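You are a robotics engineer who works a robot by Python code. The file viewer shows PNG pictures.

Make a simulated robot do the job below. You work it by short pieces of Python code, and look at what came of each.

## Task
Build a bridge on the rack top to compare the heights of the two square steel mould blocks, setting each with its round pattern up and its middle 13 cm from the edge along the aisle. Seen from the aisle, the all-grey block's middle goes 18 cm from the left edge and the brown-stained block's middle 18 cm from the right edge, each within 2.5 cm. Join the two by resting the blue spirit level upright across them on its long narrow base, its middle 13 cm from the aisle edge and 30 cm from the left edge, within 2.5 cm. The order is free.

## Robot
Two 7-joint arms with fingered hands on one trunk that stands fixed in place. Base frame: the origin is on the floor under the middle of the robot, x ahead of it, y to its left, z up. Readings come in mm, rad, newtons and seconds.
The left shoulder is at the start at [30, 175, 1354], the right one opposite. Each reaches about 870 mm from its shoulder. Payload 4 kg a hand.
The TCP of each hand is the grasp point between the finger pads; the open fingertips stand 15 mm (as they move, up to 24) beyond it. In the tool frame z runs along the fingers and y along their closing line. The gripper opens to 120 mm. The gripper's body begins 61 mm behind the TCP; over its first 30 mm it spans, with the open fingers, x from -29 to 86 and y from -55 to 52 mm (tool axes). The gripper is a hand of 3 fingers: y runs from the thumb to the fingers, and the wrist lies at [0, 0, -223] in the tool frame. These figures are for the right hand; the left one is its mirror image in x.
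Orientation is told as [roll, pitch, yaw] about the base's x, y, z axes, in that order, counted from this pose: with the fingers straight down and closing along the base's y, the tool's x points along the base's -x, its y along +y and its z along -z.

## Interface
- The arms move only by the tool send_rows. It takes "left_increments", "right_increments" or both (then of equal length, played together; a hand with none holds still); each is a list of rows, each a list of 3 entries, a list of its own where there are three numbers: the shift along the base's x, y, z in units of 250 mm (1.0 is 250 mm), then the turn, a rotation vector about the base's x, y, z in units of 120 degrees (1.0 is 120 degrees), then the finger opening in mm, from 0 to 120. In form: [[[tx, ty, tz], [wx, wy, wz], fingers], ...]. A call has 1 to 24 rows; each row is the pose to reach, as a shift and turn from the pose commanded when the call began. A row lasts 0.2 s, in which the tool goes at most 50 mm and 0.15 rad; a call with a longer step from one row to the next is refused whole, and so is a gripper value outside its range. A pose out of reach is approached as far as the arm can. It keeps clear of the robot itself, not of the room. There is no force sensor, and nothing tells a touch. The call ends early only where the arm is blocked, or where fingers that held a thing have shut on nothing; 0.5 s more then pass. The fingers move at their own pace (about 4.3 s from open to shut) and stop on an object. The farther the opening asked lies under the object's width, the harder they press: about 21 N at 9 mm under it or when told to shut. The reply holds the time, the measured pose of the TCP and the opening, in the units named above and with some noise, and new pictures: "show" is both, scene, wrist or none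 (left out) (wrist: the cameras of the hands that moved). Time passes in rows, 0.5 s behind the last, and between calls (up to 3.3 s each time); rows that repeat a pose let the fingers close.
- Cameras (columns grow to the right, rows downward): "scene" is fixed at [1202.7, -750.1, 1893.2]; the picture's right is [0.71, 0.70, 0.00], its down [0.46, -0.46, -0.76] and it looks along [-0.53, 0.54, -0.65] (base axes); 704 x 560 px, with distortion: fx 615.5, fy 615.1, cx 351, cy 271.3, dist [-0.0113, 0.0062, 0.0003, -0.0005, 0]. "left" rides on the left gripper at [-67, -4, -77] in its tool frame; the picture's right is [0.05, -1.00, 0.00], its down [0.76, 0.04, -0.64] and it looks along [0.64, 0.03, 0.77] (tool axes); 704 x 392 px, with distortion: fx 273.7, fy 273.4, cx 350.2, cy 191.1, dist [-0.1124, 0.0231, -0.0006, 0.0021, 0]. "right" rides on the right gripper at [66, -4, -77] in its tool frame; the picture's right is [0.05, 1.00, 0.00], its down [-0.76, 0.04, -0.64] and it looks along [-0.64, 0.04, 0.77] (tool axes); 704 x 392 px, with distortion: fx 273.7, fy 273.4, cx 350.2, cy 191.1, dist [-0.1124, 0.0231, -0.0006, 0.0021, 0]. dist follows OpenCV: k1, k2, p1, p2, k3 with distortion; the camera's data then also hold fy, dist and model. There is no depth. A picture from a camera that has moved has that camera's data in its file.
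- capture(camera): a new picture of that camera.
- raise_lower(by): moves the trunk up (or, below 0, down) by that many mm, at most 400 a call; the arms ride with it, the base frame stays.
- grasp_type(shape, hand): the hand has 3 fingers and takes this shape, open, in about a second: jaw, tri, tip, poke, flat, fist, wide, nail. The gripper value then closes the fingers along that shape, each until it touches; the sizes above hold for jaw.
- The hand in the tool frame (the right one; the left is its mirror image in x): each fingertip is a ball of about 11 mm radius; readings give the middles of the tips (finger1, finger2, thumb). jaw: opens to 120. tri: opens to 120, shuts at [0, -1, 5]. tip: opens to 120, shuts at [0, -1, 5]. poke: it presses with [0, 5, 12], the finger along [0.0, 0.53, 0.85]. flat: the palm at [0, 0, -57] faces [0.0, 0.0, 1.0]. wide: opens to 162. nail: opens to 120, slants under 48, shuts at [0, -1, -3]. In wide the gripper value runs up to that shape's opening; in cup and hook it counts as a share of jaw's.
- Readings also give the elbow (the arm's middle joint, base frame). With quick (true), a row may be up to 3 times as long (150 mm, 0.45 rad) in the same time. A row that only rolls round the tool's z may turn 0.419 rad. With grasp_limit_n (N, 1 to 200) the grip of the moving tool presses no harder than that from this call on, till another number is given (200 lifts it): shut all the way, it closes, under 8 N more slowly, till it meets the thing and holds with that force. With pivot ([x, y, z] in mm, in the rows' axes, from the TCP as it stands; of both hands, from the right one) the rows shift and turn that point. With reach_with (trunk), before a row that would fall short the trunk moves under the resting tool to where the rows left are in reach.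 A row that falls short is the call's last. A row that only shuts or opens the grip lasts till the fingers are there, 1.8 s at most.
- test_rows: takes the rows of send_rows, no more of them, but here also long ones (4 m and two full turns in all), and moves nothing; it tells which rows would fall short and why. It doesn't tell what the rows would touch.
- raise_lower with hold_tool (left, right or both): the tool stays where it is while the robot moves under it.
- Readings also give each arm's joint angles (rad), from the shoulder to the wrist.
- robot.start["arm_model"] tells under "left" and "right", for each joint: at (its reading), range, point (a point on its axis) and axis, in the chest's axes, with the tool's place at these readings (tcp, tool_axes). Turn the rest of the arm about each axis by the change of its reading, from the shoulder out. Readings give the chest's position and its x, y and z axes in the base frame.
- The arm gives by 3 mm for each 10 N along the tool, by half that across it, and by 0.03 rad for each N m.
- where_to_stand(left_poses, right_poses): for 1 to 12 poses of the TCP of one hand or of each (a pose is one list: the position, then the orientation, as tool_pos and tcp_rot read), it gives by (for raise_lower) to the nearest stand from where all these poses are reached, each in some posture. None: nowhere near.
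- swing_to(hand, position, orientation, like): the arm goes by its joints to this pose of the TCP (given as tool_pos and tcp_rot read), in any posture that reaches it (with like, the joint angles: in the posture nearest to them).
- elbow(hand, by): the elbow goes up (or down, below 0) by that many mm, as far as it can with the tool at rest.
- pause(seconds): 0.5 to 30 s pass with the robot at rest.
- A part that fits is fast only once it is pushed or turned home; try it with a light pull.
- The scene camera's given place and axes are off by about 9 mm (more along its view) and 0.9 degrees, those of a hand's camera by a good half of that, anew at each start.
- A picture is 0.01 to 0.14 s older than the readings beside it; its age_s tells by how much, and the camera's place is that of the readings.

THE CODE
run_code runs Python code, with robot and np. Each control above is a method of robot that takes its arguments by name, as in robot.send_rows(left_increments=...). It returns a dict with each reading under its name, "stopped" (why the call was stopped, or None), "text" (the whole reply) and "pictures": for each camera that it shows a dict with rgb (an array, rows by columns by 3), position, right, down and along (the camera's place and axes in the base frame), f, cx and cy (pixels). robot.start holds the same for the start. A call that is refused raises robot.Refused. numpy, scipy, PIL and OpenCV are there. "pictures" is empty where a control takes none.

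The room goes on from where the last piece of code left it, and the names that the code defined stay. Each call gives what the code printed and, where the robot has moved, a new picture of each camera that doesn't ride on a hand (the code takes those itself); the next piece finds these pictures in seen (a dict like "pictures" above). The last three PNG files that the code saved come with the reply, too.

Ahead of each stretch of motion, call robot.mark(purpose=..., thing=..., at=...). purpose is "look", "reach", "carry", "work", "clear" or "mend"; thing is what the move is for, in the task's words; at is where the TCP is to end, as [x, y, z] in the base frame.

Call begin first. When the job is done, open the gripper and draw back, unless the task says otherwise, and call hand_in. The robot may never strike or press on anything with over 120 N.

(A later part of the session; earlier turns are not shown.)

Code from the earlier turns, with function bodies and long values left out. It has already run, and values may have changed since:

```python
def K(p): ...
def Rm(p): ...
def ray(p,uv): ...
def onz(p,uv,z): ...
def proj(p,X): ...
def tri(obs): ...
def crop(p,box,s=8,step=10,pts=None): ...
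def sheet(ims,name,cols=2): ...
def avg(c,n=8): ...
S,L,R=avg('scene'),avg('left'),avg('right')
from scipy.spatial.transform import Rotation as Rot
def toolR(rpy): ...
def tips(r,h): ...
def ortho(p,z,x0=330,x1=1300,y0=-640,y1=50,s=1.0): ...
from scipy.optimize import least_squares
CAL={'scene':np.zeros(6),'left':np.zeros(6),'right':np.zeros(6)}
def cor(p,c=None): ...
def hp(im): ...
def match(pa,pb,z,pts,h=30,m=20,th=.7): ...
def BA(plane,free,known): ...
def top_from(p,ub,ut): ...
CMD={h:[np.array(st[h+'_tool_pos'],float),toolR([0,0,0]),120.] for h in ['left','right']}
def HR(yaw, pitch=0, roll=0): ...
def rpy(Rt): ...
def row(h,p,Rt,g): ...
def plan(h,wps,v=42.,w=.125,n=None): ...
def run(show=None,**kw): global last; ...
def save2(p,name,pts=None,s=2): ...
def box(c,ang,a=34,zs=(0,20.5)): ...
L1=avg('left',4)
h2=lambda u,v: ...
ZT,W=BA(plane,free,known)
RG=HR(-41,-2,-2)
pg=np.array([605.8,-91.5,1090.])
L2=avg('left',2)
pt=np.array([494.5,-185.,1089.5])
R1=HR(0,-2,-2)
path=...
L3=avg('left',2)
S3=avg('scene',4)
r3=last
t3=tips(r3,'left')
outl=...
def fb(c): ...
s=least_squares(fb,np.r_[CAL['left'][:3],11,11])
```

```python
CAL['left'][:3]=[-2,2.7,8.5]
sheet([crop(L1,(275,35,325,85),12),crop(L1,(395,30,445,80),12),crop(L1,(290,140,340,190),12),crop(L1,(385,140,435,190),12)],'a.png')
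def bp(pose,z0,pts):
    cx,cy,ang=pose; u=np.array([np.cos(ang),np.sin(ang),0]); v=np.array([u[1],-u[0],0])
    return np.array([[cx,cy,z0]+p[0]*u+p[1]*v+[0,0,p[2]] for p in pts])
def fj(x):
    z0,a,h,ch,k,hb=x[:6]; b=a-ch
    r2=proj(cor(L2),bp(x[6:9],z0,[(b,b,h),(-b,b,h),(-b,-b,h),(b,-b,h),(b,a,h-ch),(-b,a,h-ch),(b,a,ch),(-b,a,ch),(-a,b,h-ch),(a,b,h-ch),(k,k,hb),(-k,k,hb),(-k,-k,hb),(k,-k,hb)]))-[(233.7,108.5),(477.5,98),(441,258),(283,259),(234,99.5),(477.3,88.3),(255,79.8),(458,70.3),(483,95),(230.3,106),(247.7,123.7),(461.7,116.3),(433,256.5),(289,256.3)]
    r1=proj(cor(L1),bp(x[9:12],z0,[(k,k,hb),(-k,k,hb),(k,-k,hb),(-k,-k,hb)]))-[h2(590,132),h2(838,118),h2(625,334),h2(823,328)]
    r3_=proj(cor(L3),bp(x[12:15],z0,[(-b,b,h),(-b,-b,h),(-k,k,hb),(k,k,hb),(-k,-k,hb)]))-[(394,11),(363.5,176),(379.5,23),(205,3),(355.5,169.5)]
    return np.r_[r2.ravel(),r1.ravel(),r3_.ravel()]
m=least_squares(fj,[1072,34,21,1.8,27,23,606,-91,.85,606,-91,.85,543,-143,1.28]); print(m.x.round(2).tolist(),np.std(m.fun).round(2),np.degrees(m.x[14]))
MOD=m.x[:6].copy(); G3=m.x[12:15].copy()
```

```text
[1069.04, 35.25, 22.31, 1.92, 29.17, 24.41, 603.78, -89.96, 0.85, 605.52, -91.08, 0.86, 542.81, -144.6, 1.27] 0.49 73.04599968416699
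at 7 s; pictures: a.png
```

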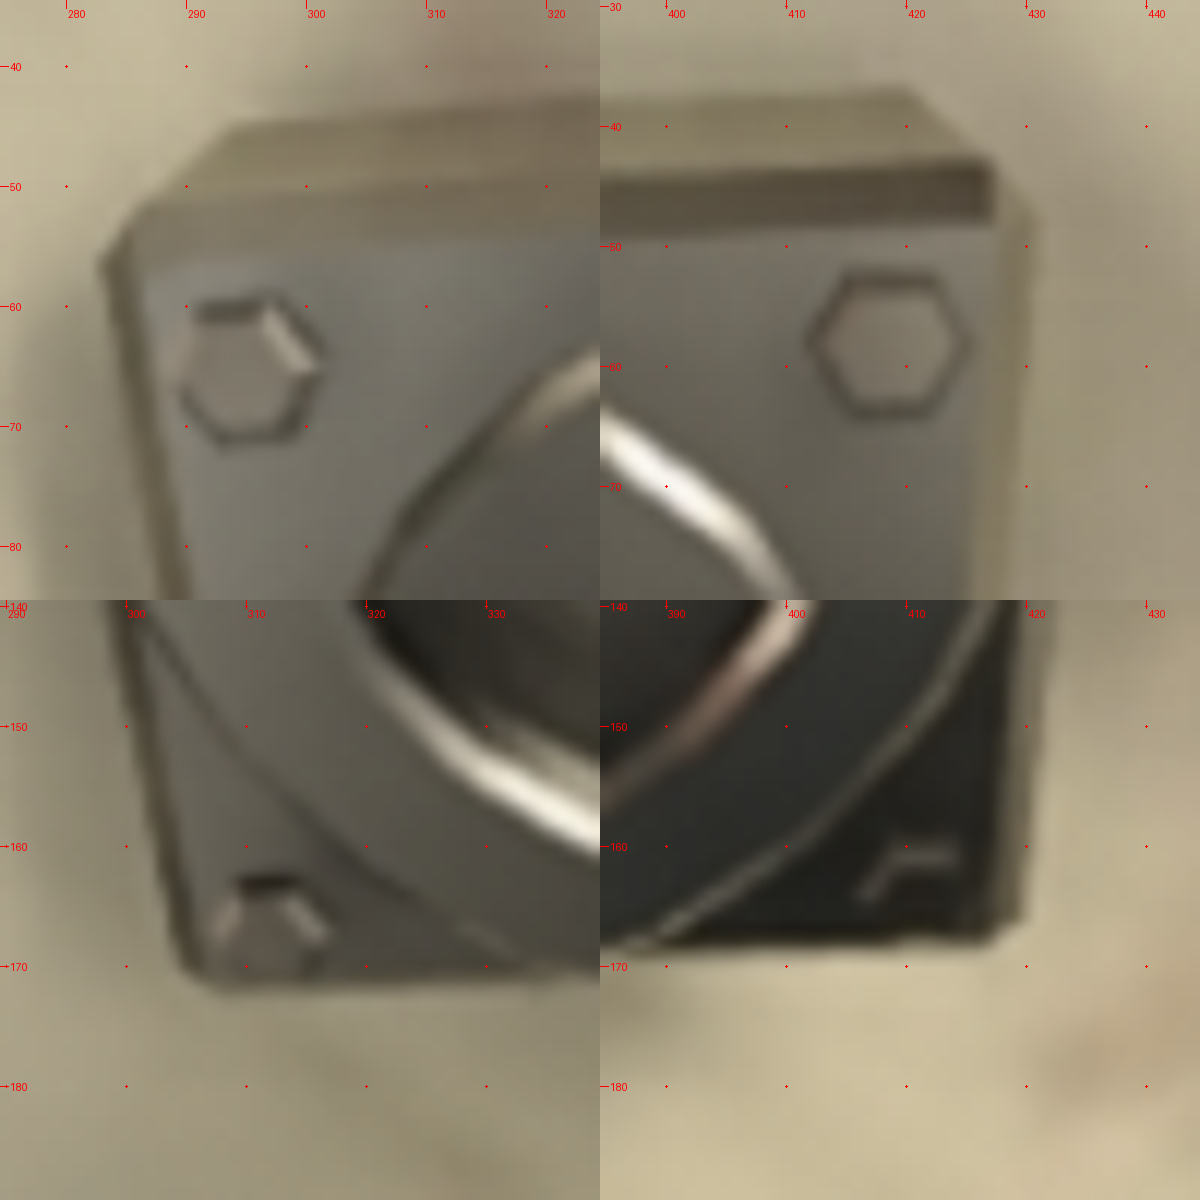

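```python
def fj(x,fixa=None):
    z0,a,h,ch,k,hb=x[:6]; b=a-ch
    PT=[(b,b,h),(-b,b,h),(-b,-b,h),(b,-b,h),(b,a,h-ch),(-b,a,h-ch),(b,a,ch),(-b,a,ch),(-a,b,h-ch),(a,b,h-ch),(k,k,hb),(-k,k,hb),(-k,-k,hb),(k,-k,hb)]
    r2=proj(cor(L2),bp(x[6:9],z0,PT))-[(233.7,108.5),(477.5,98),(441,258),(283,259),(234,99.5),(477.3,88.3),(255,79.8),(458,70.3),(483,95),(230.3,106),(247.7,123.7),(461.7,116.3),(433,256.5),(289,256.3)]
    r1=proj(cor(L1),bp(x[9:12],z0,PT))-[(285.7,57.3),(427.2,48.2),(417,168),(307.5,172.3),(286,51.7),(427,42.5),(294,44.8),(420,36.8),(430.7,47),(282.7,56.3),(294.5,66),(418.5,58.5),(411.5,165),(311.8,168)]
    r3_=proj(cor(L3),bp(x[12:15],z0,[(-b,b,h),(-b,-b,h),(-k,k,hb),(k,k,hb),(-k,-k,hb)]))-[(394,11),(363.5,176),(379.5,23),(205,3),(355.5,169.5)]
    return np.r_[r2.ravel(),r1.ravel(),.5*r3_.ravel()]
m=least_squares(fj,m.x); print(m.x.round(2).tolist(),np.std(m.fun).round(2),np.degrees(m.x[14]))
print((np.sqrt(np.diag(np.linalg.inv(m.jac.T@m.jac)))*np.std(m.fun)).round(2))
print(L1['position'],L2['position'],L3['position'])
MOD=m.x[:6].copy(); G3=m.x[12:15].copy()
for z in [1062,1066,1070,1074]:
    print(z,[mm[1] for mm in match(L1,L2,z,[(565,-165),(570,-175)],h=14,m=8,th=.5)])
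print('FL',tri([(cor(L),(374.8,107.3)),(cor(L1),h2(902,616))]))
print('level corner',tri([(cor(L),(494.5,54)),(cor(L3),h2(691,500))]),tri([(cor(L),(510.5,85.8)),(cor(L3),h2(692,670))]))
```

```text
[1069.6, 35.04, 22.19, 1.96, 29.02, 24.3, 604.04, -90.22, 0.85, 605.54, -91.06, 0.86, 542.96, -144.8, 1.28] 0.34 73.05263190816574
[0.32 0.1  0.2  0.05 0.08 0.21 0.12 0.11 0.   0.09 0.09 0.   0.14 0.14
 0.  ]
[ 650.  -139.  1233.4] [ 649.6 -137.9 1167.7] [ 579.2 -180.7 1200.9]
1062 [(565, -165, -0.4, 0.0, 0.96), (570, -175, 2.0, 0.9, 0.99)]
code4:24: RuntimeWarning: overflow encountered in cast
  return cv2.remap(p['rgb'],u.reshape(X.shape).astype(np.float32),v.reshape(X.shape).astype(np.float32),cv2.INTER_CUBIC)
1066 [(565, -165, -0.9, 0.1, 0.94), (570, -175, 3.8, 2.0, 0.99)]
1070 [(565, -165, 0.7, 1.0, 0.93), (570, -175, 6.0, 3.4, 0.98)]
1074 [(565, -165, 2.5, 1.6, 0.91)]
FL (array([ 364.4,   -4.9, 1069.4]), [0.5, 0.5])
level corner (array([ 426. , -143.6, 1070.8]), [0.2, 0.2]) (array([ 406.5, -143.3, 1122.5]), [0.5, 0.5])
at 7 s; pictures: none, as the robot has not moved
```

```python
ZT=1069.6
RG2=HR(-17,-1,-2); pg2=np.array([542.3,-145.,1086.])
CMD['left'][2]=55.
robot.mark(purpose='mend',thing='all-grey mould block',at=pg2.tolist())
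pa=plan('left',[(pg2+[0,0,34],RG2,92)],n=5)
pa=[(p,Rt,92.) for p,Rt,g in pa]
pa+=[(pg2+[0,0,z],RG2,92.) for z in [30,21,11,4,0]]+[(pg2,RG2,0.)]
run(left=pa); r4=last
L4=avg('left',2)
save2(L4,'a.png',box(G3[:2],73,35,(0,22))+list(tips(last,'left')))
```

```text
left 11 cmd [ 542.3 -145.  1086. ] is [540.8, -144.9, 1087.5] rot err [-0.53  0.01 -0.03] grip 64.6 q [-0.555, 1.372, -0.077, 0.949, -0.302, 1.012, 1.991]
  tips [[568.6, -106.2, 1084.4], [540.3, -97.3, 1083.8], [528.4, -185.9, 1083.4]] [[-15.2, 45.0, 4.6], [14.5, 45.3, 4.6], [-0.1, -42.9, 3.0]] chest [0.8, 0.3, 1354.5]
at 12 s; pictures: scene, a.png
```

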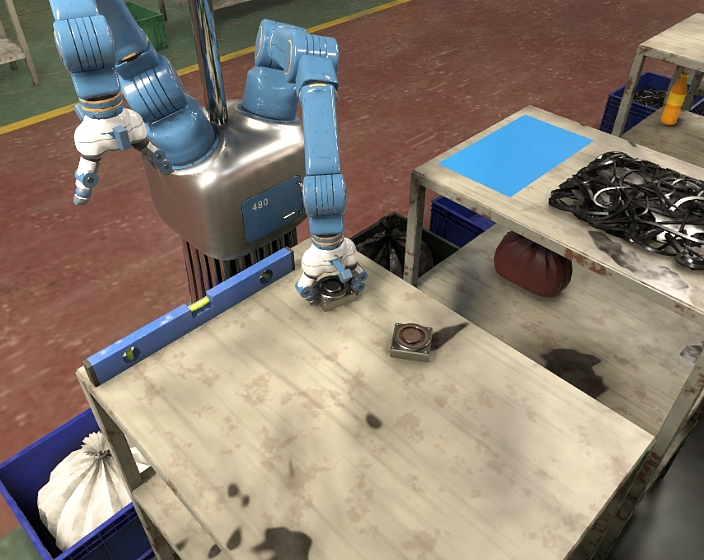

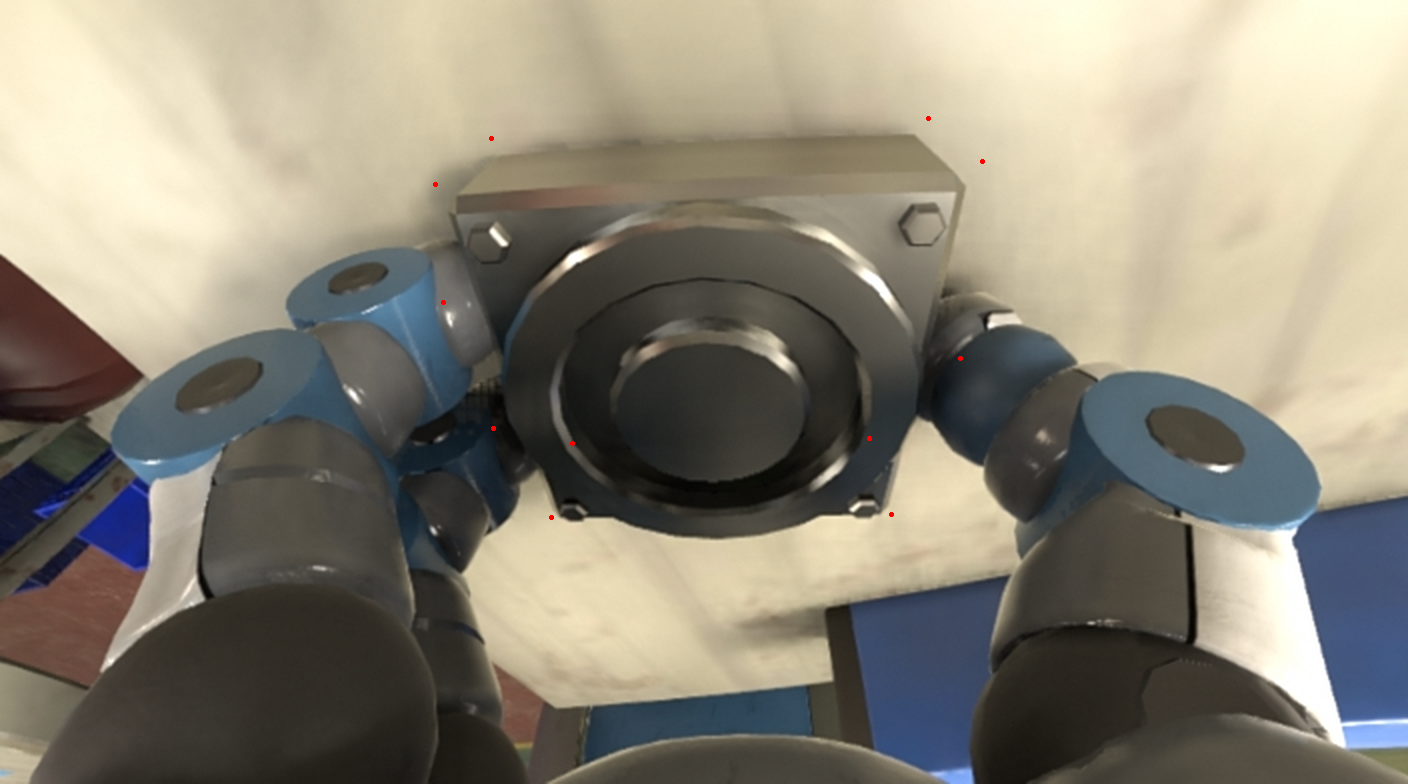

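```python
R1=HR(0,-1,-2); pt=np.array([495.5,-185.,1088.])
robot.mark(purpose='carry',thing='all-grey mould block',at=pt.tolist())
path=[(pg2+[0,0,4],RG2,0.),(pg2+[-1,-1,9],RG2,0.)]
for f in [.12,.35,.62,.87,1]: path.append((np.r_[(pg2+(pt-pg2)*f)[:2],1097.],HR(-17*(1-f),-1,-2),0.))
r5=run(left=path,show='wrist')
L5=r5['pictures']['left'];L5['cam']='left'
save2(L5,'a.png',box(np.array([494.5,-184.5]),0,35,(0,22))+list(tips(last,'left')))
```

```text
left 7 cmd [ 495.5 -185.  1097. ] is [496.4, -183.6, 1096.3] rot err [ 0.23  0.14 -0.17] grip 64.0 q [-0.695, 1.346, -0.138, 1.042, -0.22, 0.991, 2.354]
  tips [[511.8, -138.5, 1093.7], [482.1, -138.1, 1093.3], [496.4, -226.4, 1091.6]] [[-15.2, 45.0, 4.6], [14.5, 45.3, 4.6], [-0.1, -42.9, 3.0]] chest [1.8, -1.5, 1353.3]
at 13 s; pictures: scene, a.png
```

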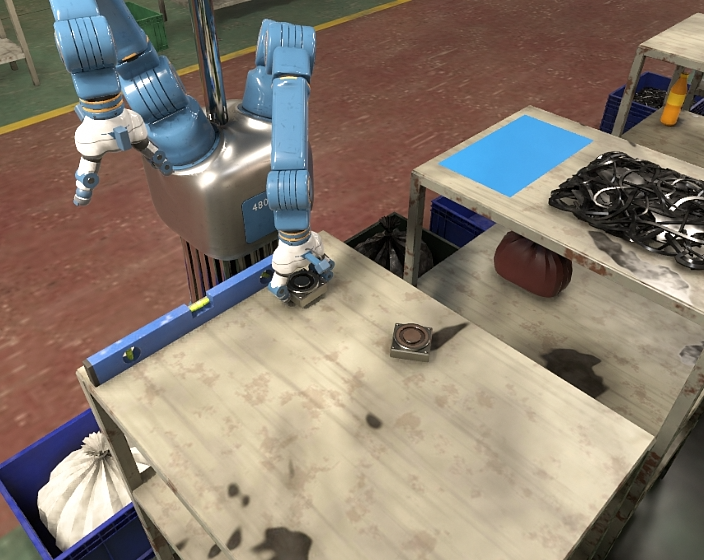

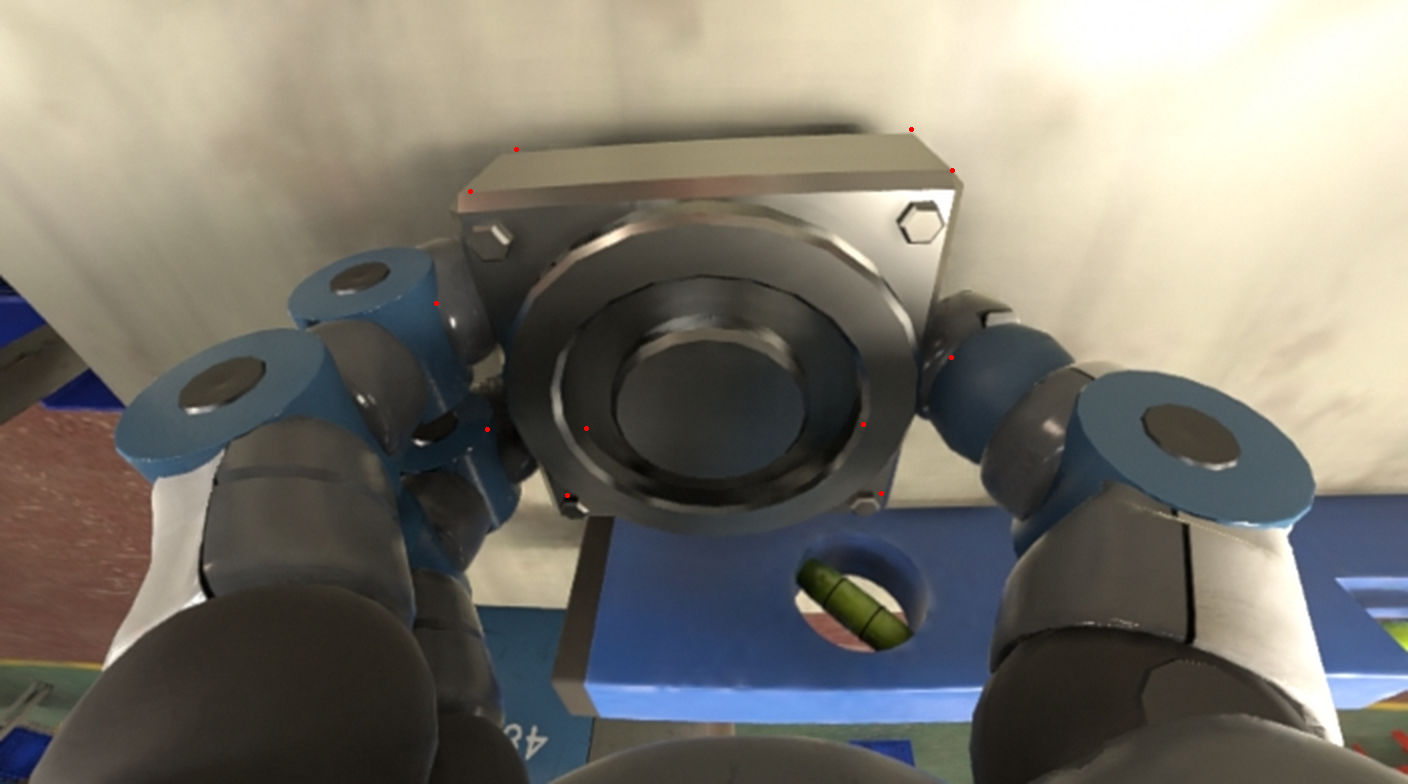

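```python
L6=avg('left',2)
sheet([crop(p,(220,55,500,275),2,20) for p in (L2,L4,L5,L6)],'c.png')
pt=np.array([495.5,-185.,1087.5])
run(left=[(pt+[0,0,4],R1,0.),(pt,R1,0.)])
robot.mark(purpose='clear',thing='all-grey mould block',at=[495.5,-185,1150])
run(left=[(pt,R1,90.)]+[(pt+[0,0,z],R1,90.) for z in (10,32,62)])
B=np.array([742.5,-135.3])
TT=np.array([[15,45,5.5],[-15,45,5.5],[0,-46,4.]])
def gpose(c,ang,pit=18.5,rol=6.5,hh=12.5):
    Rt=HR(ang-180,pit,-rol); t=TT@Rt.T; m_=(t[0]+t[1]+2*t[2])/4
    p=np.r_[c-m_[:2],ZT+hh-t[:,2].min()]
    print('pose',p.round(1),'tips',(p[2]+t[:,2]-ZT).round(1),'reach',np.linalg.norm(p-223*Rt[:,2]-[30.8,-174.5,1354.8]).round(1),'finger line',np.degrees(np.arctan2(*(t[0]-t[1])[1::-1])).round(1))
    return p,Rt
pb,RB=gpose(B,34)
pre=pb+[-6,-3,55]
pr=plan('right',[([560,-290,1270],HR(-80,8,-3),105),(pre,RB,94)],v=42,w=.14)
pl=plan('left',[([480,-130,1220],R1,90),([440,30,1310],HR(0),90)])
print(len(pr),len(pl)); n=len(pr); pl+= [pl[-1]]*(n-len(pl))
t=robot.test_rows(right_increments=[row('right',*x) for x in pr],left_increments=[row('left',*x) for x in pl])['text']; print(t)
if 'every row is in reach' in t:
    robot.mark(purpose='reach',thing='brown-stained mould block',at=pb.tolist())
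    r7=run(right=pr,left=pl)
    R7=avg('right',4);S7=avg('scene',4)
    save2(R7,'a.png',box(B,34,35,(0,22))+list(tips(last,'right')))
    crop(S7,(250,220,470,380),5,20,pts=proj(cor(S7),box(np.array([494.5,-184.5]),0,35,(0,22))+list(tips(last,'right')))).save('b.png')
```

```text
left 2 cmd [ 495.5 -185.  1087.5] is [497.2, -183.7, 1089.3] rot err [ 0.18  0.14 -0.28] grip 64.0 q [-0.691, 1.361, -0.14, 1.038, -0.218, 0.977, 2.353]
  tips [[512.7, -138.6, 1086.6], [483.0, -138.2, 1086.2], [497.2, -226.5, 1084.7]] [[-15.2, 45.0, 4.6], [14.5, 45.3, 4.6], [-0.1, -42.9, 3.0]] chest [2.1, -1.7, 1353.3]
left 4 cmd [ 495.5 -185.  1149.5] is [495.6, -183.4, 1150.8] rot err [ 0.18  0.03 -0.28] grip 90.8 q [-0.721, 1.255, -0.143, 1.052, -0.204, 1.075, 2.342]
  tips [[510.7, -128.5, 1147.6], [481.1, -126.6, 1147.2], [495.2, -240.6, 1145.3]] [[-14.8, 54.8, 5.5], [14.8, 56.6, 5.5], [0.2, -57.4, 3.3]] chest [0.2, 1.6, 1354.3]
pose [ 741.2 -136.1 1090.8] tips [25.6 16.1 12.5] reach 640.6 finger line 34.0
21 9
every row is in reach
left fingertips at the last pose, as now bent (base frame): [[455.0, 86.0, 1306.0], [425.0, 87.0, 1306.0], [440.0, -26.0, 1307.0]]
right fingertips at the last pose, as now bent (base frame): [[785.0, -190.0, 1154.0], [762.0, -206.0, 1144.0], [698.0, -78.0, 1135.0]]
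left 21 cmd [ 440.   30. 1310.] is [438.1, 29.8, 1310.9] rot err [-0.17 -0.06 -0.06] grip 90.8 q [-0.597, 0.497, -0.195, 1.733, -0.255, 1.077, 2.128]
  tips [[453.0, 84.6, 1305.3], [423.4, 86.4, 1305.2], [437.8, -27.6, 1307.8]] [[-14.8, 54.8, 5.5], [14.8, 56.6, 5.5], [0.2, -57.4, 3.3]] chest [0.6, 1.4, 1354.5]
right 21 cmd [ 735.2 -139.1 1145.8] is [734.8, -138.7, 1144.9] rot err [0.22 0.   0.07] grip 95.4 q [-0.112, 1.304, -0.307, 0.599, 0.033, 0.929, 0.998]
  tips [[778.0, -178.5, 1150.6], [754.9, -194.3, 1140.9], [705.0, -87.9, 1134.8]] [[14.7, 56.9, 5.2], [-15.0, 57.1, 5.5], [0.3, -59.6, 4.2]] chest [0.6, 1.4, 1354.5]
at 21 s; pictures: scene, c.png, a.png, b.png
```

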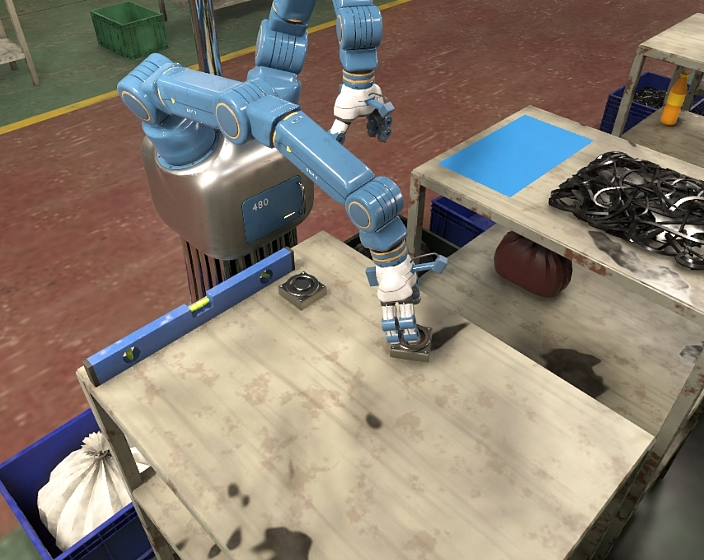

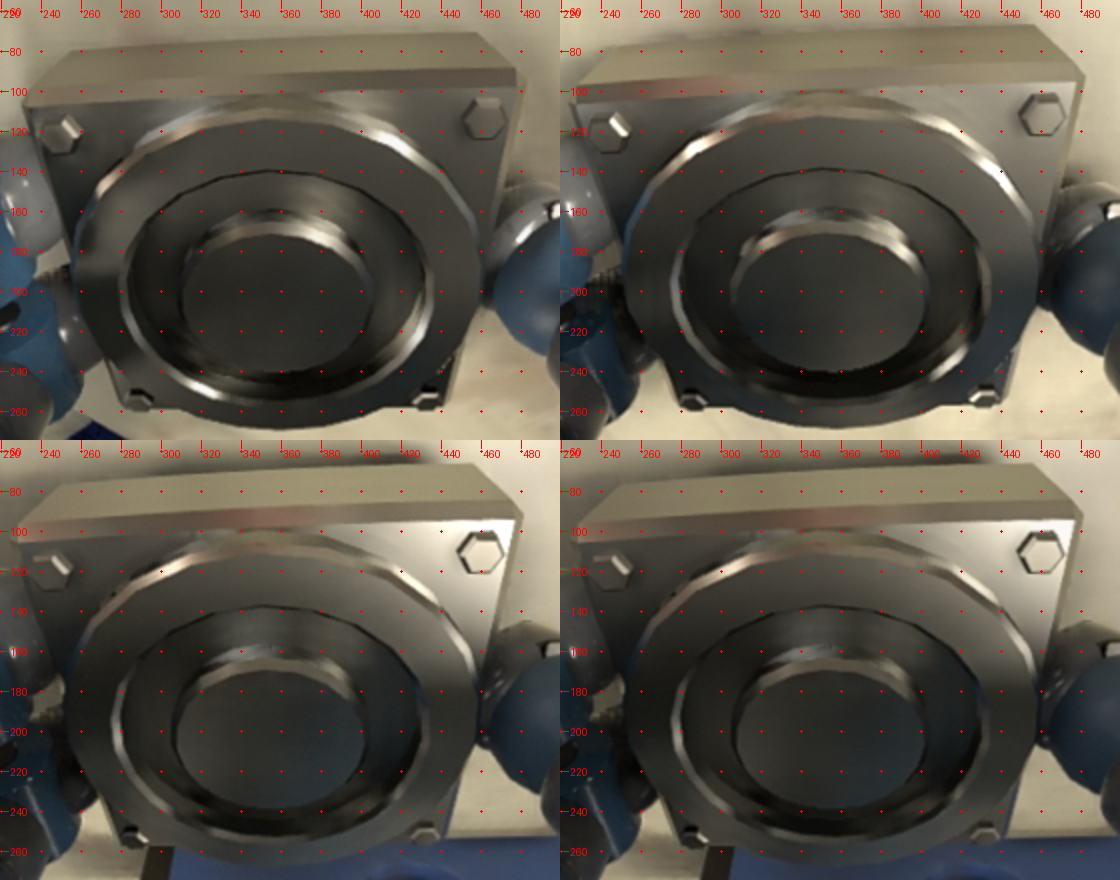

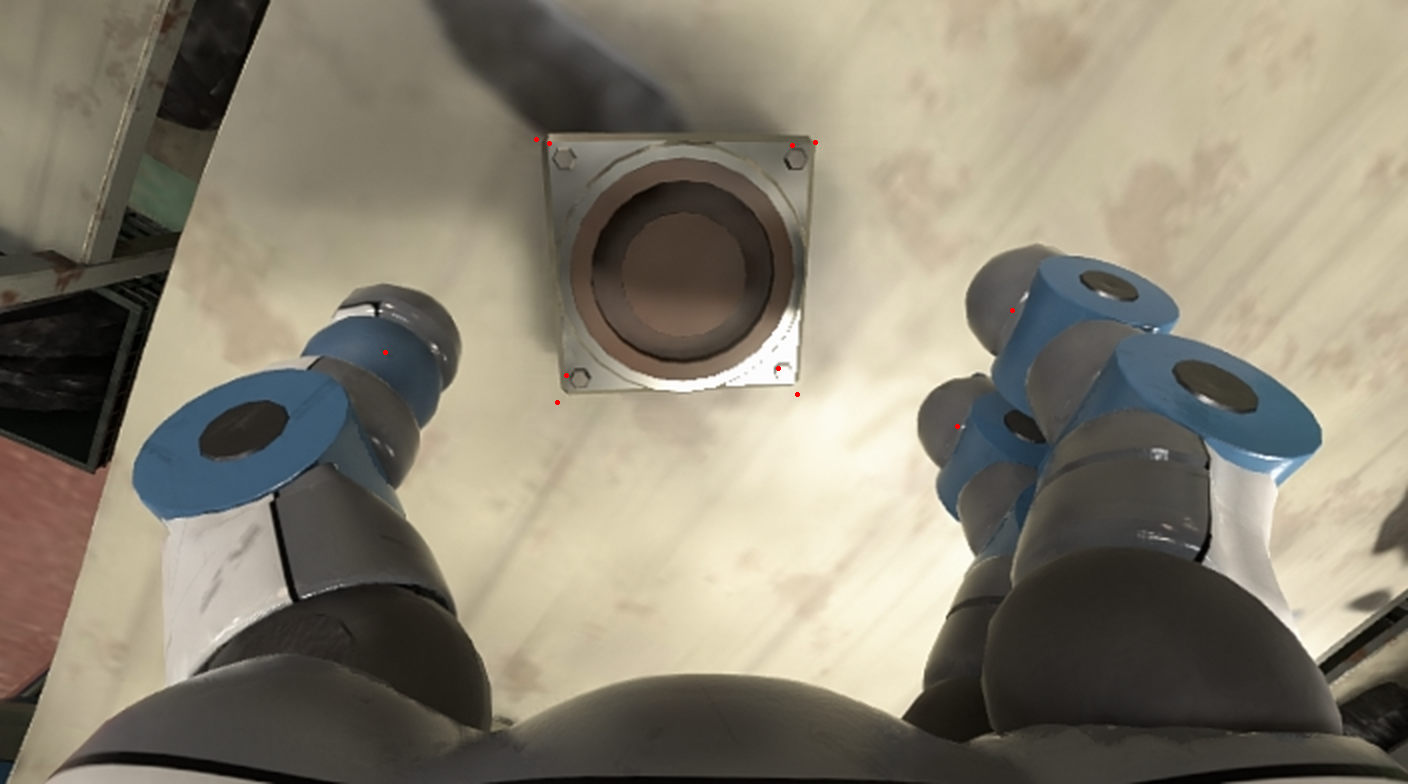

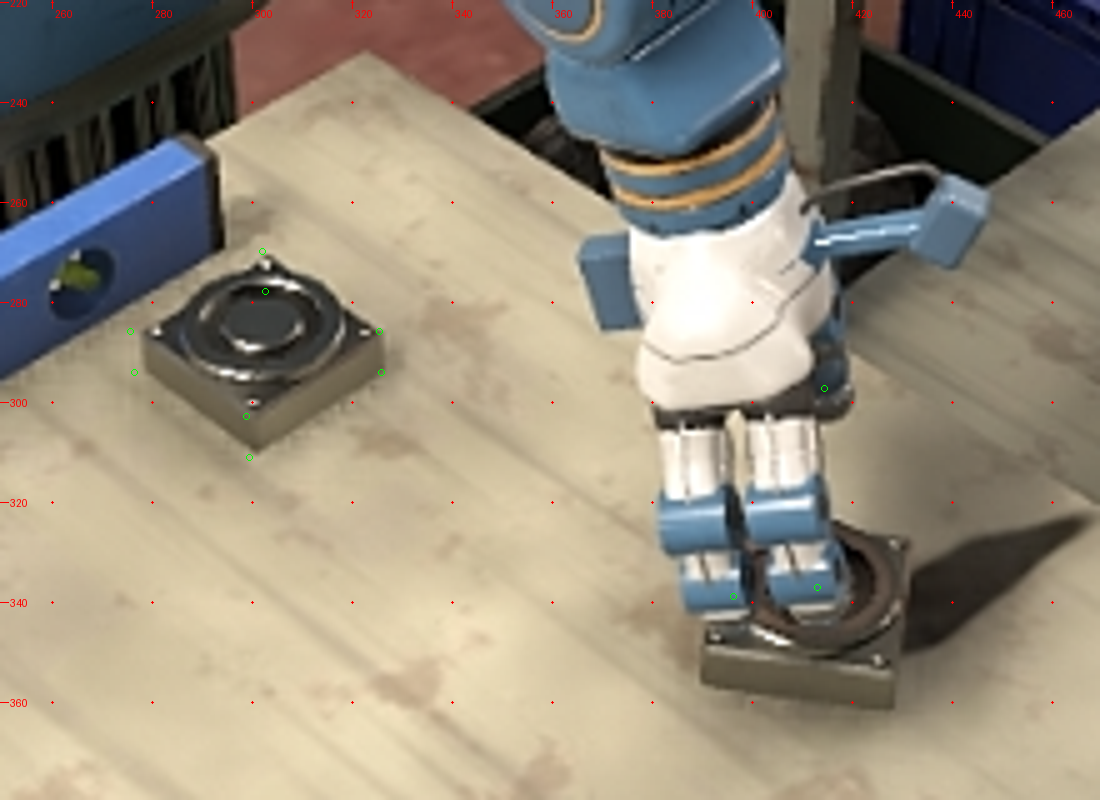

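```python
t7=tips(r7,'right')
outl=[[h2(*u) for u in [(1020,249),(995,258),(975,277),(965,302),(970,328),(983,347)]],[h2(*u) for u in [(950,381),(930,395),(918,420),(921,445),(935,463)]],[h2(*u) for u in [(420,291),(445,308),(458,330),(462,350),(456,373),(444,389)]]]
def fb(c):
    q=cor(R7,np.r_[c[:3],CAL['right'][3:]]); res=[]
    for t,o,rr in zip(t7,outl,[c[3],c[3],c[4]]):
        for u in o:
            O,d=ray(q,u); res.append(np.linalg.norm(np.cross(t-O,d))-rr)
    return res+[(c[3]-11.3)*.5,(c[4]-11.8)*.5]
s=least_squares(fb,np.r_[CAL['right'][:3],11,11]); print(s.x.round(1),np.std(s.fun).round(2),CAL['right'][:3].round(1))
k,hb=29.,24.3
for cc in [CAL['right'],np.r_[s.x[:3],CAL['right'][3:]]]:
    f=lambda x:(proj(cor(R7,cc),bp(x[:3],x[3],[(k,-k,hb),(k,k,hb),(-k,k,hb),(-k,-k,hb)]))-[h2(565,159),h2(796,159),h2(783,372),h2(580,378)]).ravel()
    mb=least_squares(f,[742,-135,.6,1069]); print(mb.x.round(1),np.degrees(mb.x[2]).round(1),np.std(mb.fun).round(2))
for pit,rol in [(19,4),(20,4),(21,4),(20,3.5),(21,3.5),(19,4.5)]:
    print(pit,rol,end=' ');p,Rt=gpose(mb.x[:2],np.degrees(mb.x[2]),pit,rol)
    print('   ',robot.test_rows(right_increments=[row('right',p,Rt,90)])['text'][:120])
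sheet([crop(R7,(260,55,420,205),7)],'a.png',1)
```

```text
[-2.4  2.   2.3 10.7 12.3] 0.26 [0.1 1.7 1. ]
[ 7.4430e+02 -1.3530e+02  6.0000e-01  1.0682e+03] 34.2 0.18
[ 7.4230e+02 -1.3380e+02  6.0000e-01  1.0668e+03] 34.2 0.18
19 4 pose [ 741.1 -134.8 1089.2] tips [22.3 12.5 12.8] reach 644.2 finger line 34.2
    every row is in reach
right fingertips at the last pose, as now bent (base frame): [[785.0, -174.0, 1093.0], [762.0, -19
20 4 pose [ 741.1 -134.9 1089.4] tips [22.8 12.5 13.1] reach 641.1 finger line 34.2
    every row is in reach
right fingertips at the last pose, as now bent (base frame): [[785.0, -174.0, 1094.0], [762.0, -19
21 4 pose [ 741.  -134.9 1089.7] tips [23.3 12.5 13.3] reach 638.2 finger line 34.2
    every row is in reach
right fingertips at the last pose, as now bent (base frame): [[785.0, -174.0, 1094.0], [762.0, -19
20 3.5 pose [ 741.1 -134.9 1089.8] tips [22.8 12.5 13.8] reach 642.1 finger line 34.2
    every row is in reach
right fingertips at the last pose, as now bent (base frame): [[785.0, -174.0, 1094.0], [762.0, -19
21 3.5 pose [ 741.  -134.9 1090. ] tips [23.3 12.5 14.1] reach 639.2 finger line 34.2
    every row is in reach
right fingertips at the last pose, as now bent (base frame): [[785.0, -174.0, 1094.0], [762.0, -19
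19 4.5 pose [ 741.1 -134.8 1089.3] tips [22.7 13.  12.5] reach 643.1 finger line 34.2
    every row is in reach
right fingertips at the last pose, as now bent (base frame): [[785.0, -174.0, 1094.0], [762.0, -19
at 21 s; pictures: scene, a.png
```

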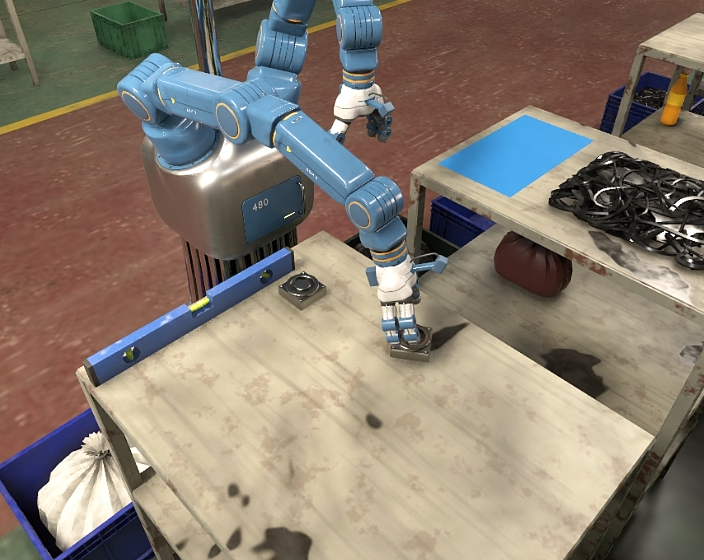

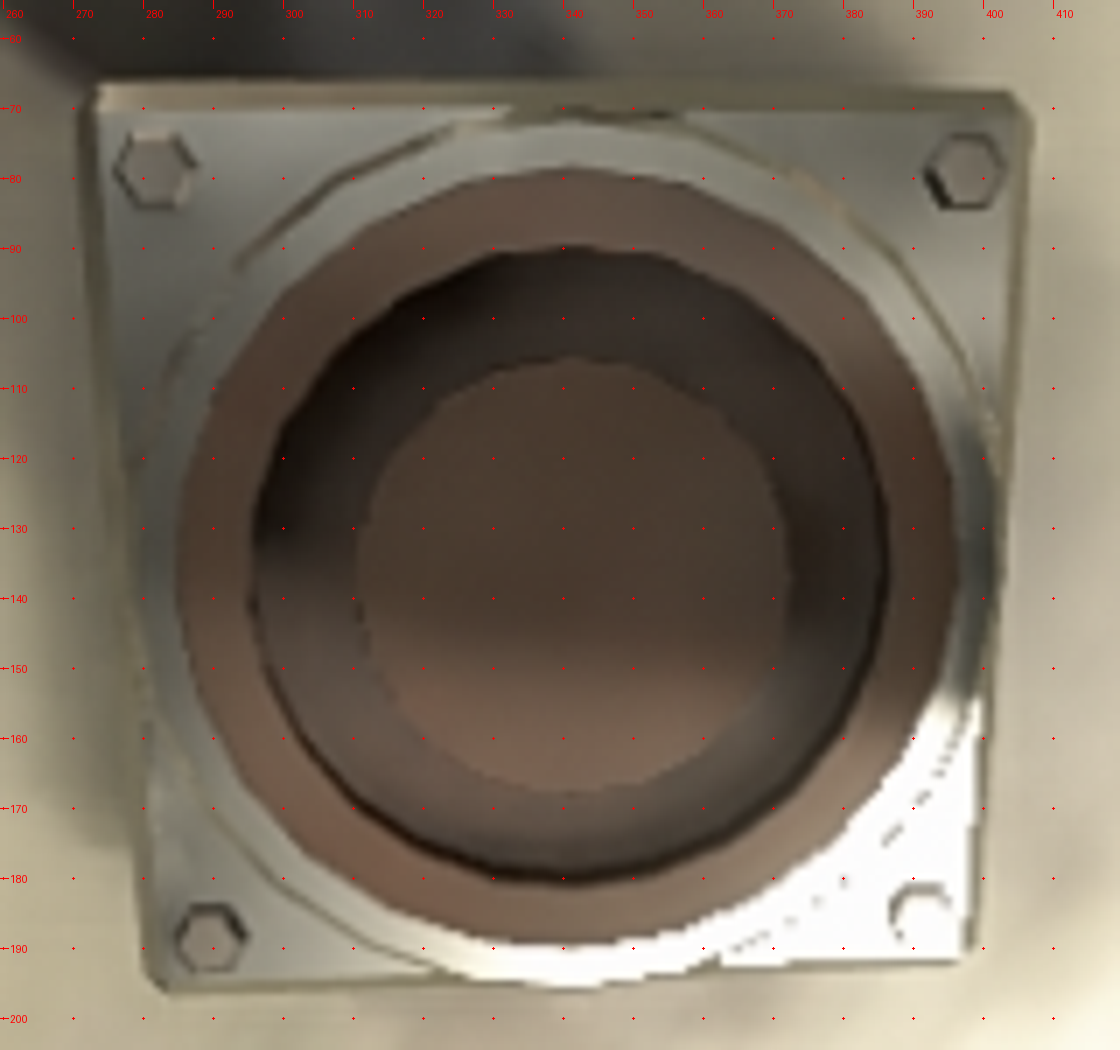

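```python
CAL['right'][:3]=[-1.3,1.9,1.6]
B=np.array([743.,-134.5])
pb,RB=gpose(B,34.2,19.7,3.8,11.7)
robot.mark(purpose='reach',thing='brown-stained mould block',at=pb.tolist())
r8=run(right=plan('right',[(pb,RB,88)],v=18)+[(pb,RB,0.)])
R8=avg('right',3);S8=avg('scene',4)
save2(R8,'a.png',box(B,34.2,35,(0,22))+list(tips(last,'right')))
crop(S8,(360,280,470,380),8,10,pts=proj(cor(S8),list(tips(last,'right')))).save('b.png')
```

```text
pose [ 741.8 -135.6 1088.7] tips [21.8 11.7 12.5] reach 643.2 finger line 34.2
right 6 cmd [ 741.8 -135.6 1088.7] is [742.2, -134.4, 1090.1] rot err [ 0.31  0.06 -0.32] grip 64.1 q [-0.03, 1.485, -0.264, 0.365, 0.063, 0.974, 0.955]
  tips [[778.6, -162.8, 1092.7], [755.2, -177.9, 1083.6], [719.8, -96.6, 1085.2]] [[14.5, 43.6, 5.1], [-14.8, 43.2, 4.2], [0.6, -44.1, 2.7]] chest [0.4, 1.6, 1354.5]
at 24 s; pictures: scene, a.png, b.png
```

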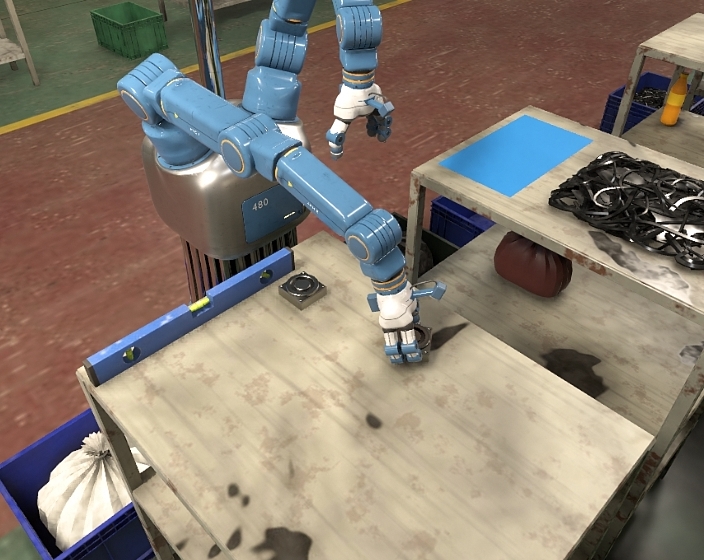

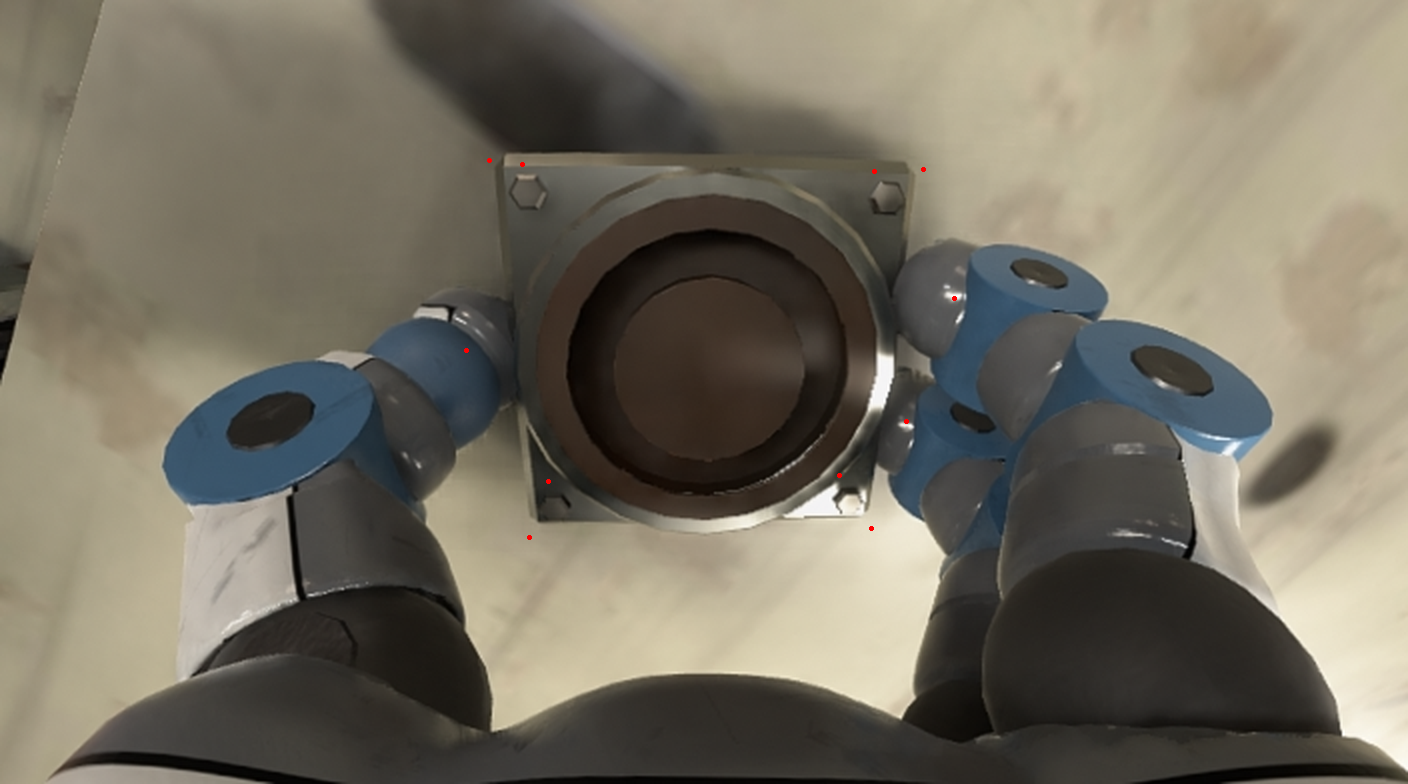

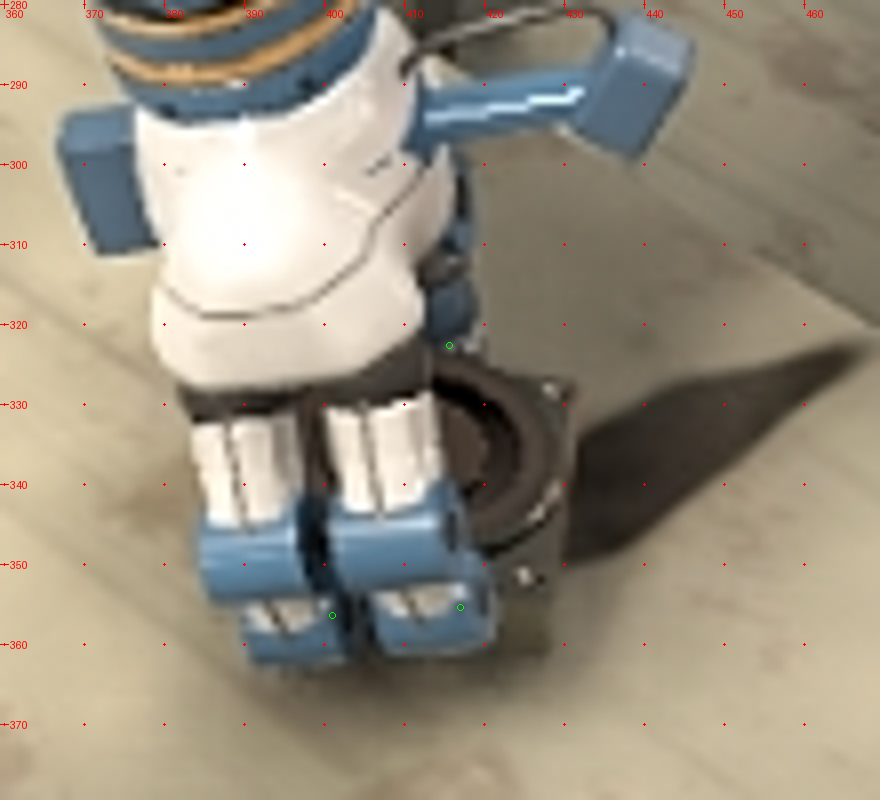

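```python
TB=np.array([493.5,-416.])
off=pb[:2]-B
pe=np.r_[TB+Rot.from_euler('z',-34.2,degrees=True).as_matrix()[:2,:2]@off,pb[2]+0.5]
def BP(f,dz): return (np.r_[(pb+(pe-pb)*f)[:2],pb[2]+dz],HR(34.2*(1-f)-180,19.7,-3.8),0.)
print(robot.test_rows(right_increments=[row('right',*BP(f,12)) for f in (0,.25,.5,.75,1)])['text'])
robot.mark(purpose='carry',thing='brown-stained mould block',at=pe.tolist())
r9=run(right=[BP(0,3),BP(.003,8),BP(.02,12),BP(.05,13),BP(.08,13)],show='wrist')
R9=avg('right',2);S9=avg('scene',3)
save2(R9,'a.png',list(tips(last,'right')))
crop(S9,(340,280,470,390),8,10).save('b.png')
```

```text
every row is in reach
right fingertips at the last pose, as now bent (base frame): [[507.0, -459.0, 1104.0], [478.0, -459.0, 1094.0], [494.0, -372.0, 1095.0]]
right 5 cmd [ 721.8 -158.  1101.7] is [722.5, -158.7, 1101.8] rot err [ 0.01  0.13 -0.18] grip 61.7 q [-0.061, 1.271, -0.278, 0.77, 0.065, 0.78, 0.962]
  tips [[756.0, -183.5, 1105.4], [732.2, -203.4, 1094.1], [701.3, -121.8, 1095.9]] [[16.1, 38.4, 4.4], [-16.6, 43.0, 5.1], [-1.0, -42.8, 3.1]] chest [2.2, -1.0, 1354.3]
at 26 s; pictures: scene, a.png, b.png
```

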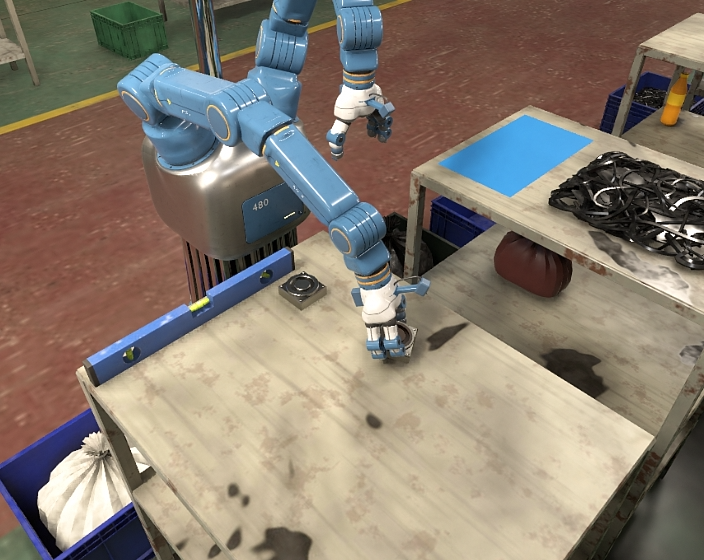

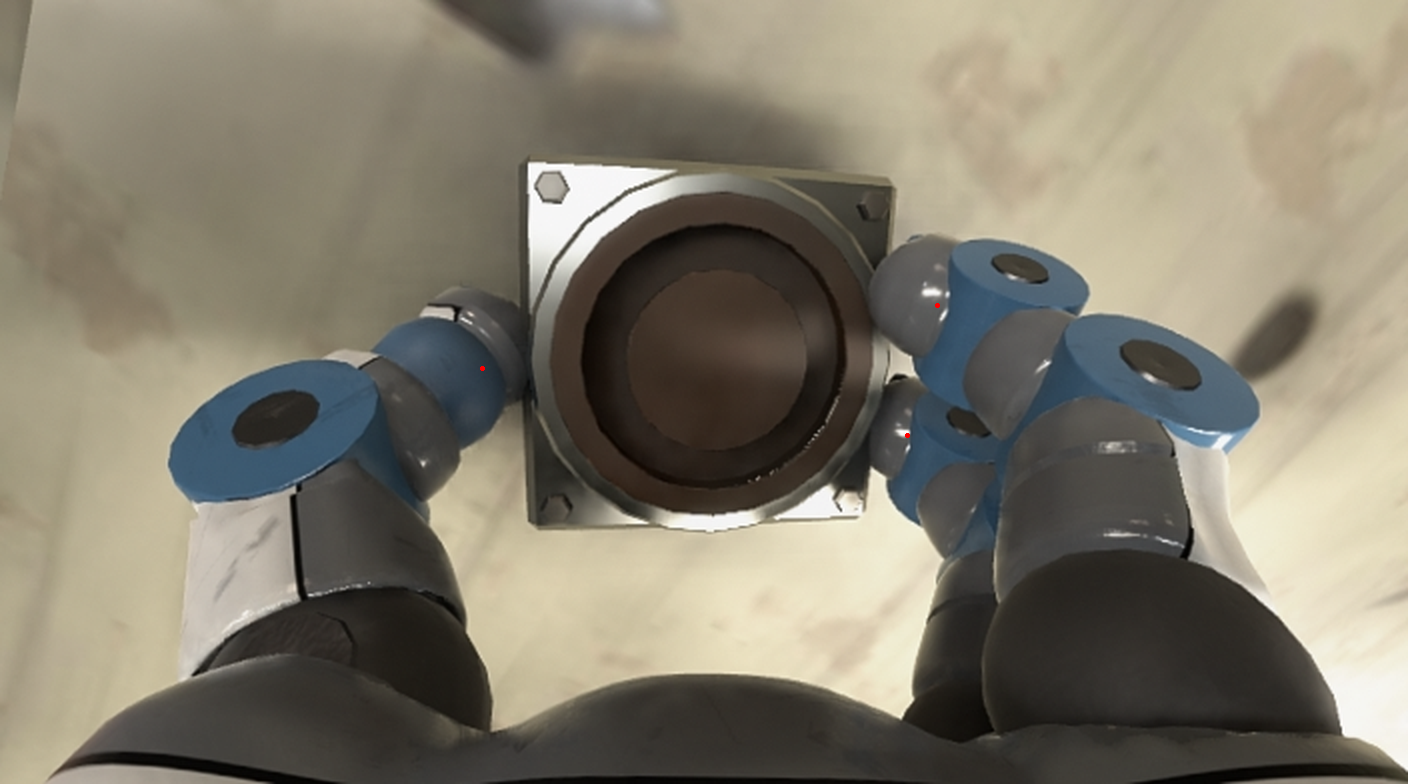

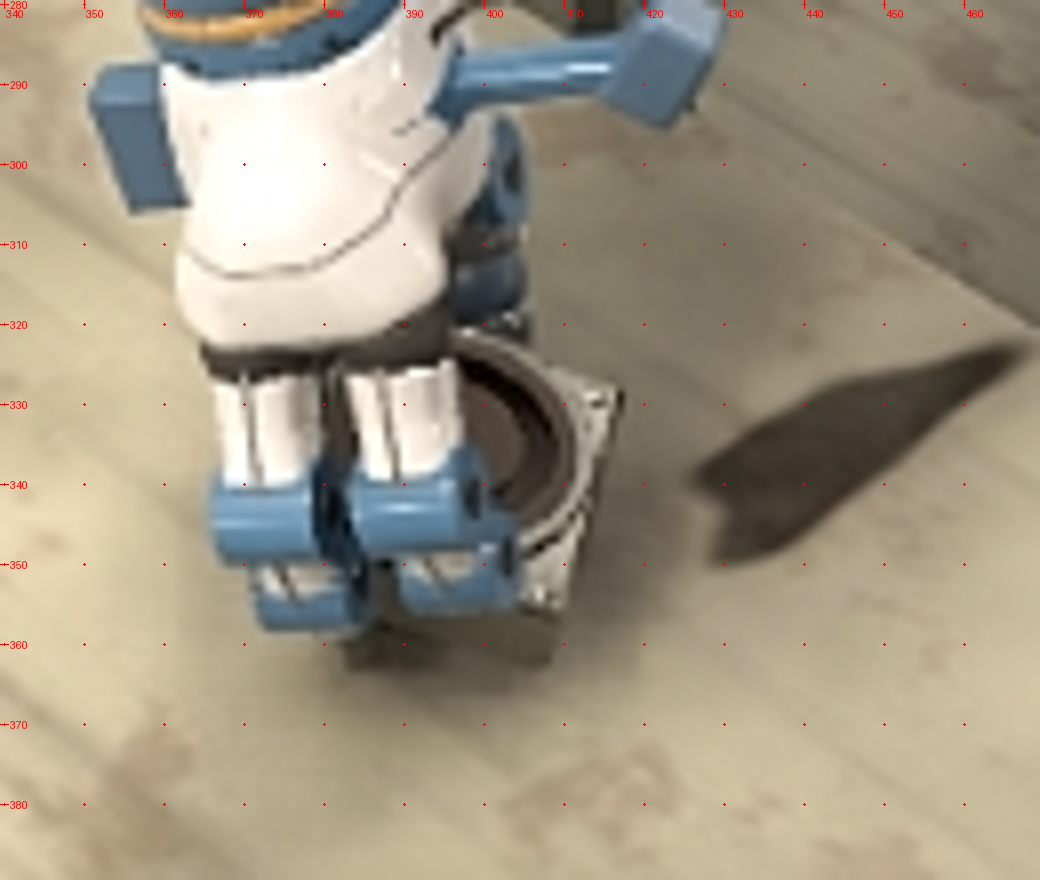

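```python
def fit6(p,U,c0,ang0):
    pts=np.array([(k,k,hb),(k,-k,hb),(-k,-k,hb),(-k,k,hb)])
    Wd=lambda x,P_:np.array(P_)@Rot.from_euler('ZYX',x[3:],degrees=True).as_matrix().T+x[:3]
    m=least_squares(lambda x:(proj(cor(p),Wd(x,pts))-U).ravel(),np.r_[c0,ZT,ang0,0,0])
    print(m.x.round(1),np.std(m.fun).round(2),'bottom corners z',Wd(m.x,[(35,35,0),(35,-35,0),(-35,-35,0),(-35,35,0)])[:,2].round(1))
    return m.x
x8=fit6(R8,[h2(527,192),h2(888,197),h2(849,501),h2(555,505)],B,34)
x9=fit6(R9,[h2(551,187),h2(874,207),h2(849,501),h2(555,508)],B,34)
for x,r in [(x8,r8),(x9,r9)]:
    print(((tips(r,'right')-x[:3])@Rot.from_euler('ZYX',x[3:],degrees=True).as_matrix()).round(1).tolist())
```

```text
[ 7.446e+02 -1.339e+02  1.068e+03  3.440e+01 -9.000e-01 -1.300e+00] 0.11 bottom corners z [1067.8 1069.4 1068.2 1066.6]
[ 721.9 -158.1 1074.9   29.8    9.8    3.4] 0.3 bottom corners z [1071.  1066.9 1078.8 1082.9]
[[12.2, -43.6, 23.5], [-15.8, -42.6, 14.9], [0.9, 44.4, 18.3]]
[[11.6, -37.0, 35.2], [-16.6, -43.4, 19.2], [-3.3, 42.8, 18.2]]
at 26 s; pictures: none, as the robot has not moved
```

```python
robot.mark(purpose='mend',thing='brown-stained mould block',at=BP(.34,3)[0].tolist())
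r10=run(right=[BP(.083,8),BP(.09,4),BP(.115,3),BP(.16,3),BP(.21,3),BP(.26,3),BP(.31,3),BP(.34,3)])
R10=avg('right',3)
save2(R10,'a.png',list(tips(last,'right')))
```

```text
right 8 cmd [ 656.8 -231.  1091.7] is [656.7, -228.8, 1096.2] rot err [-0.47 -0.64  0.19] grip 62.2 q [-0.038, 1.019, -0.323, 1.29, 0.08, 0.468, 0.976]
  tips [[686.9, -257.8, 1101.5], [662.0, -273.4, 1089.7], [641.3, -189.3, 1089.8]] [[17.3, 38.3, 3.7], [-14.0, 42.9, 5.2], [-1.0, -42.8, 3.1]] chest [-0.1, 0.4, 1353.0]
at 28 s; pictures: scene, a.png
```

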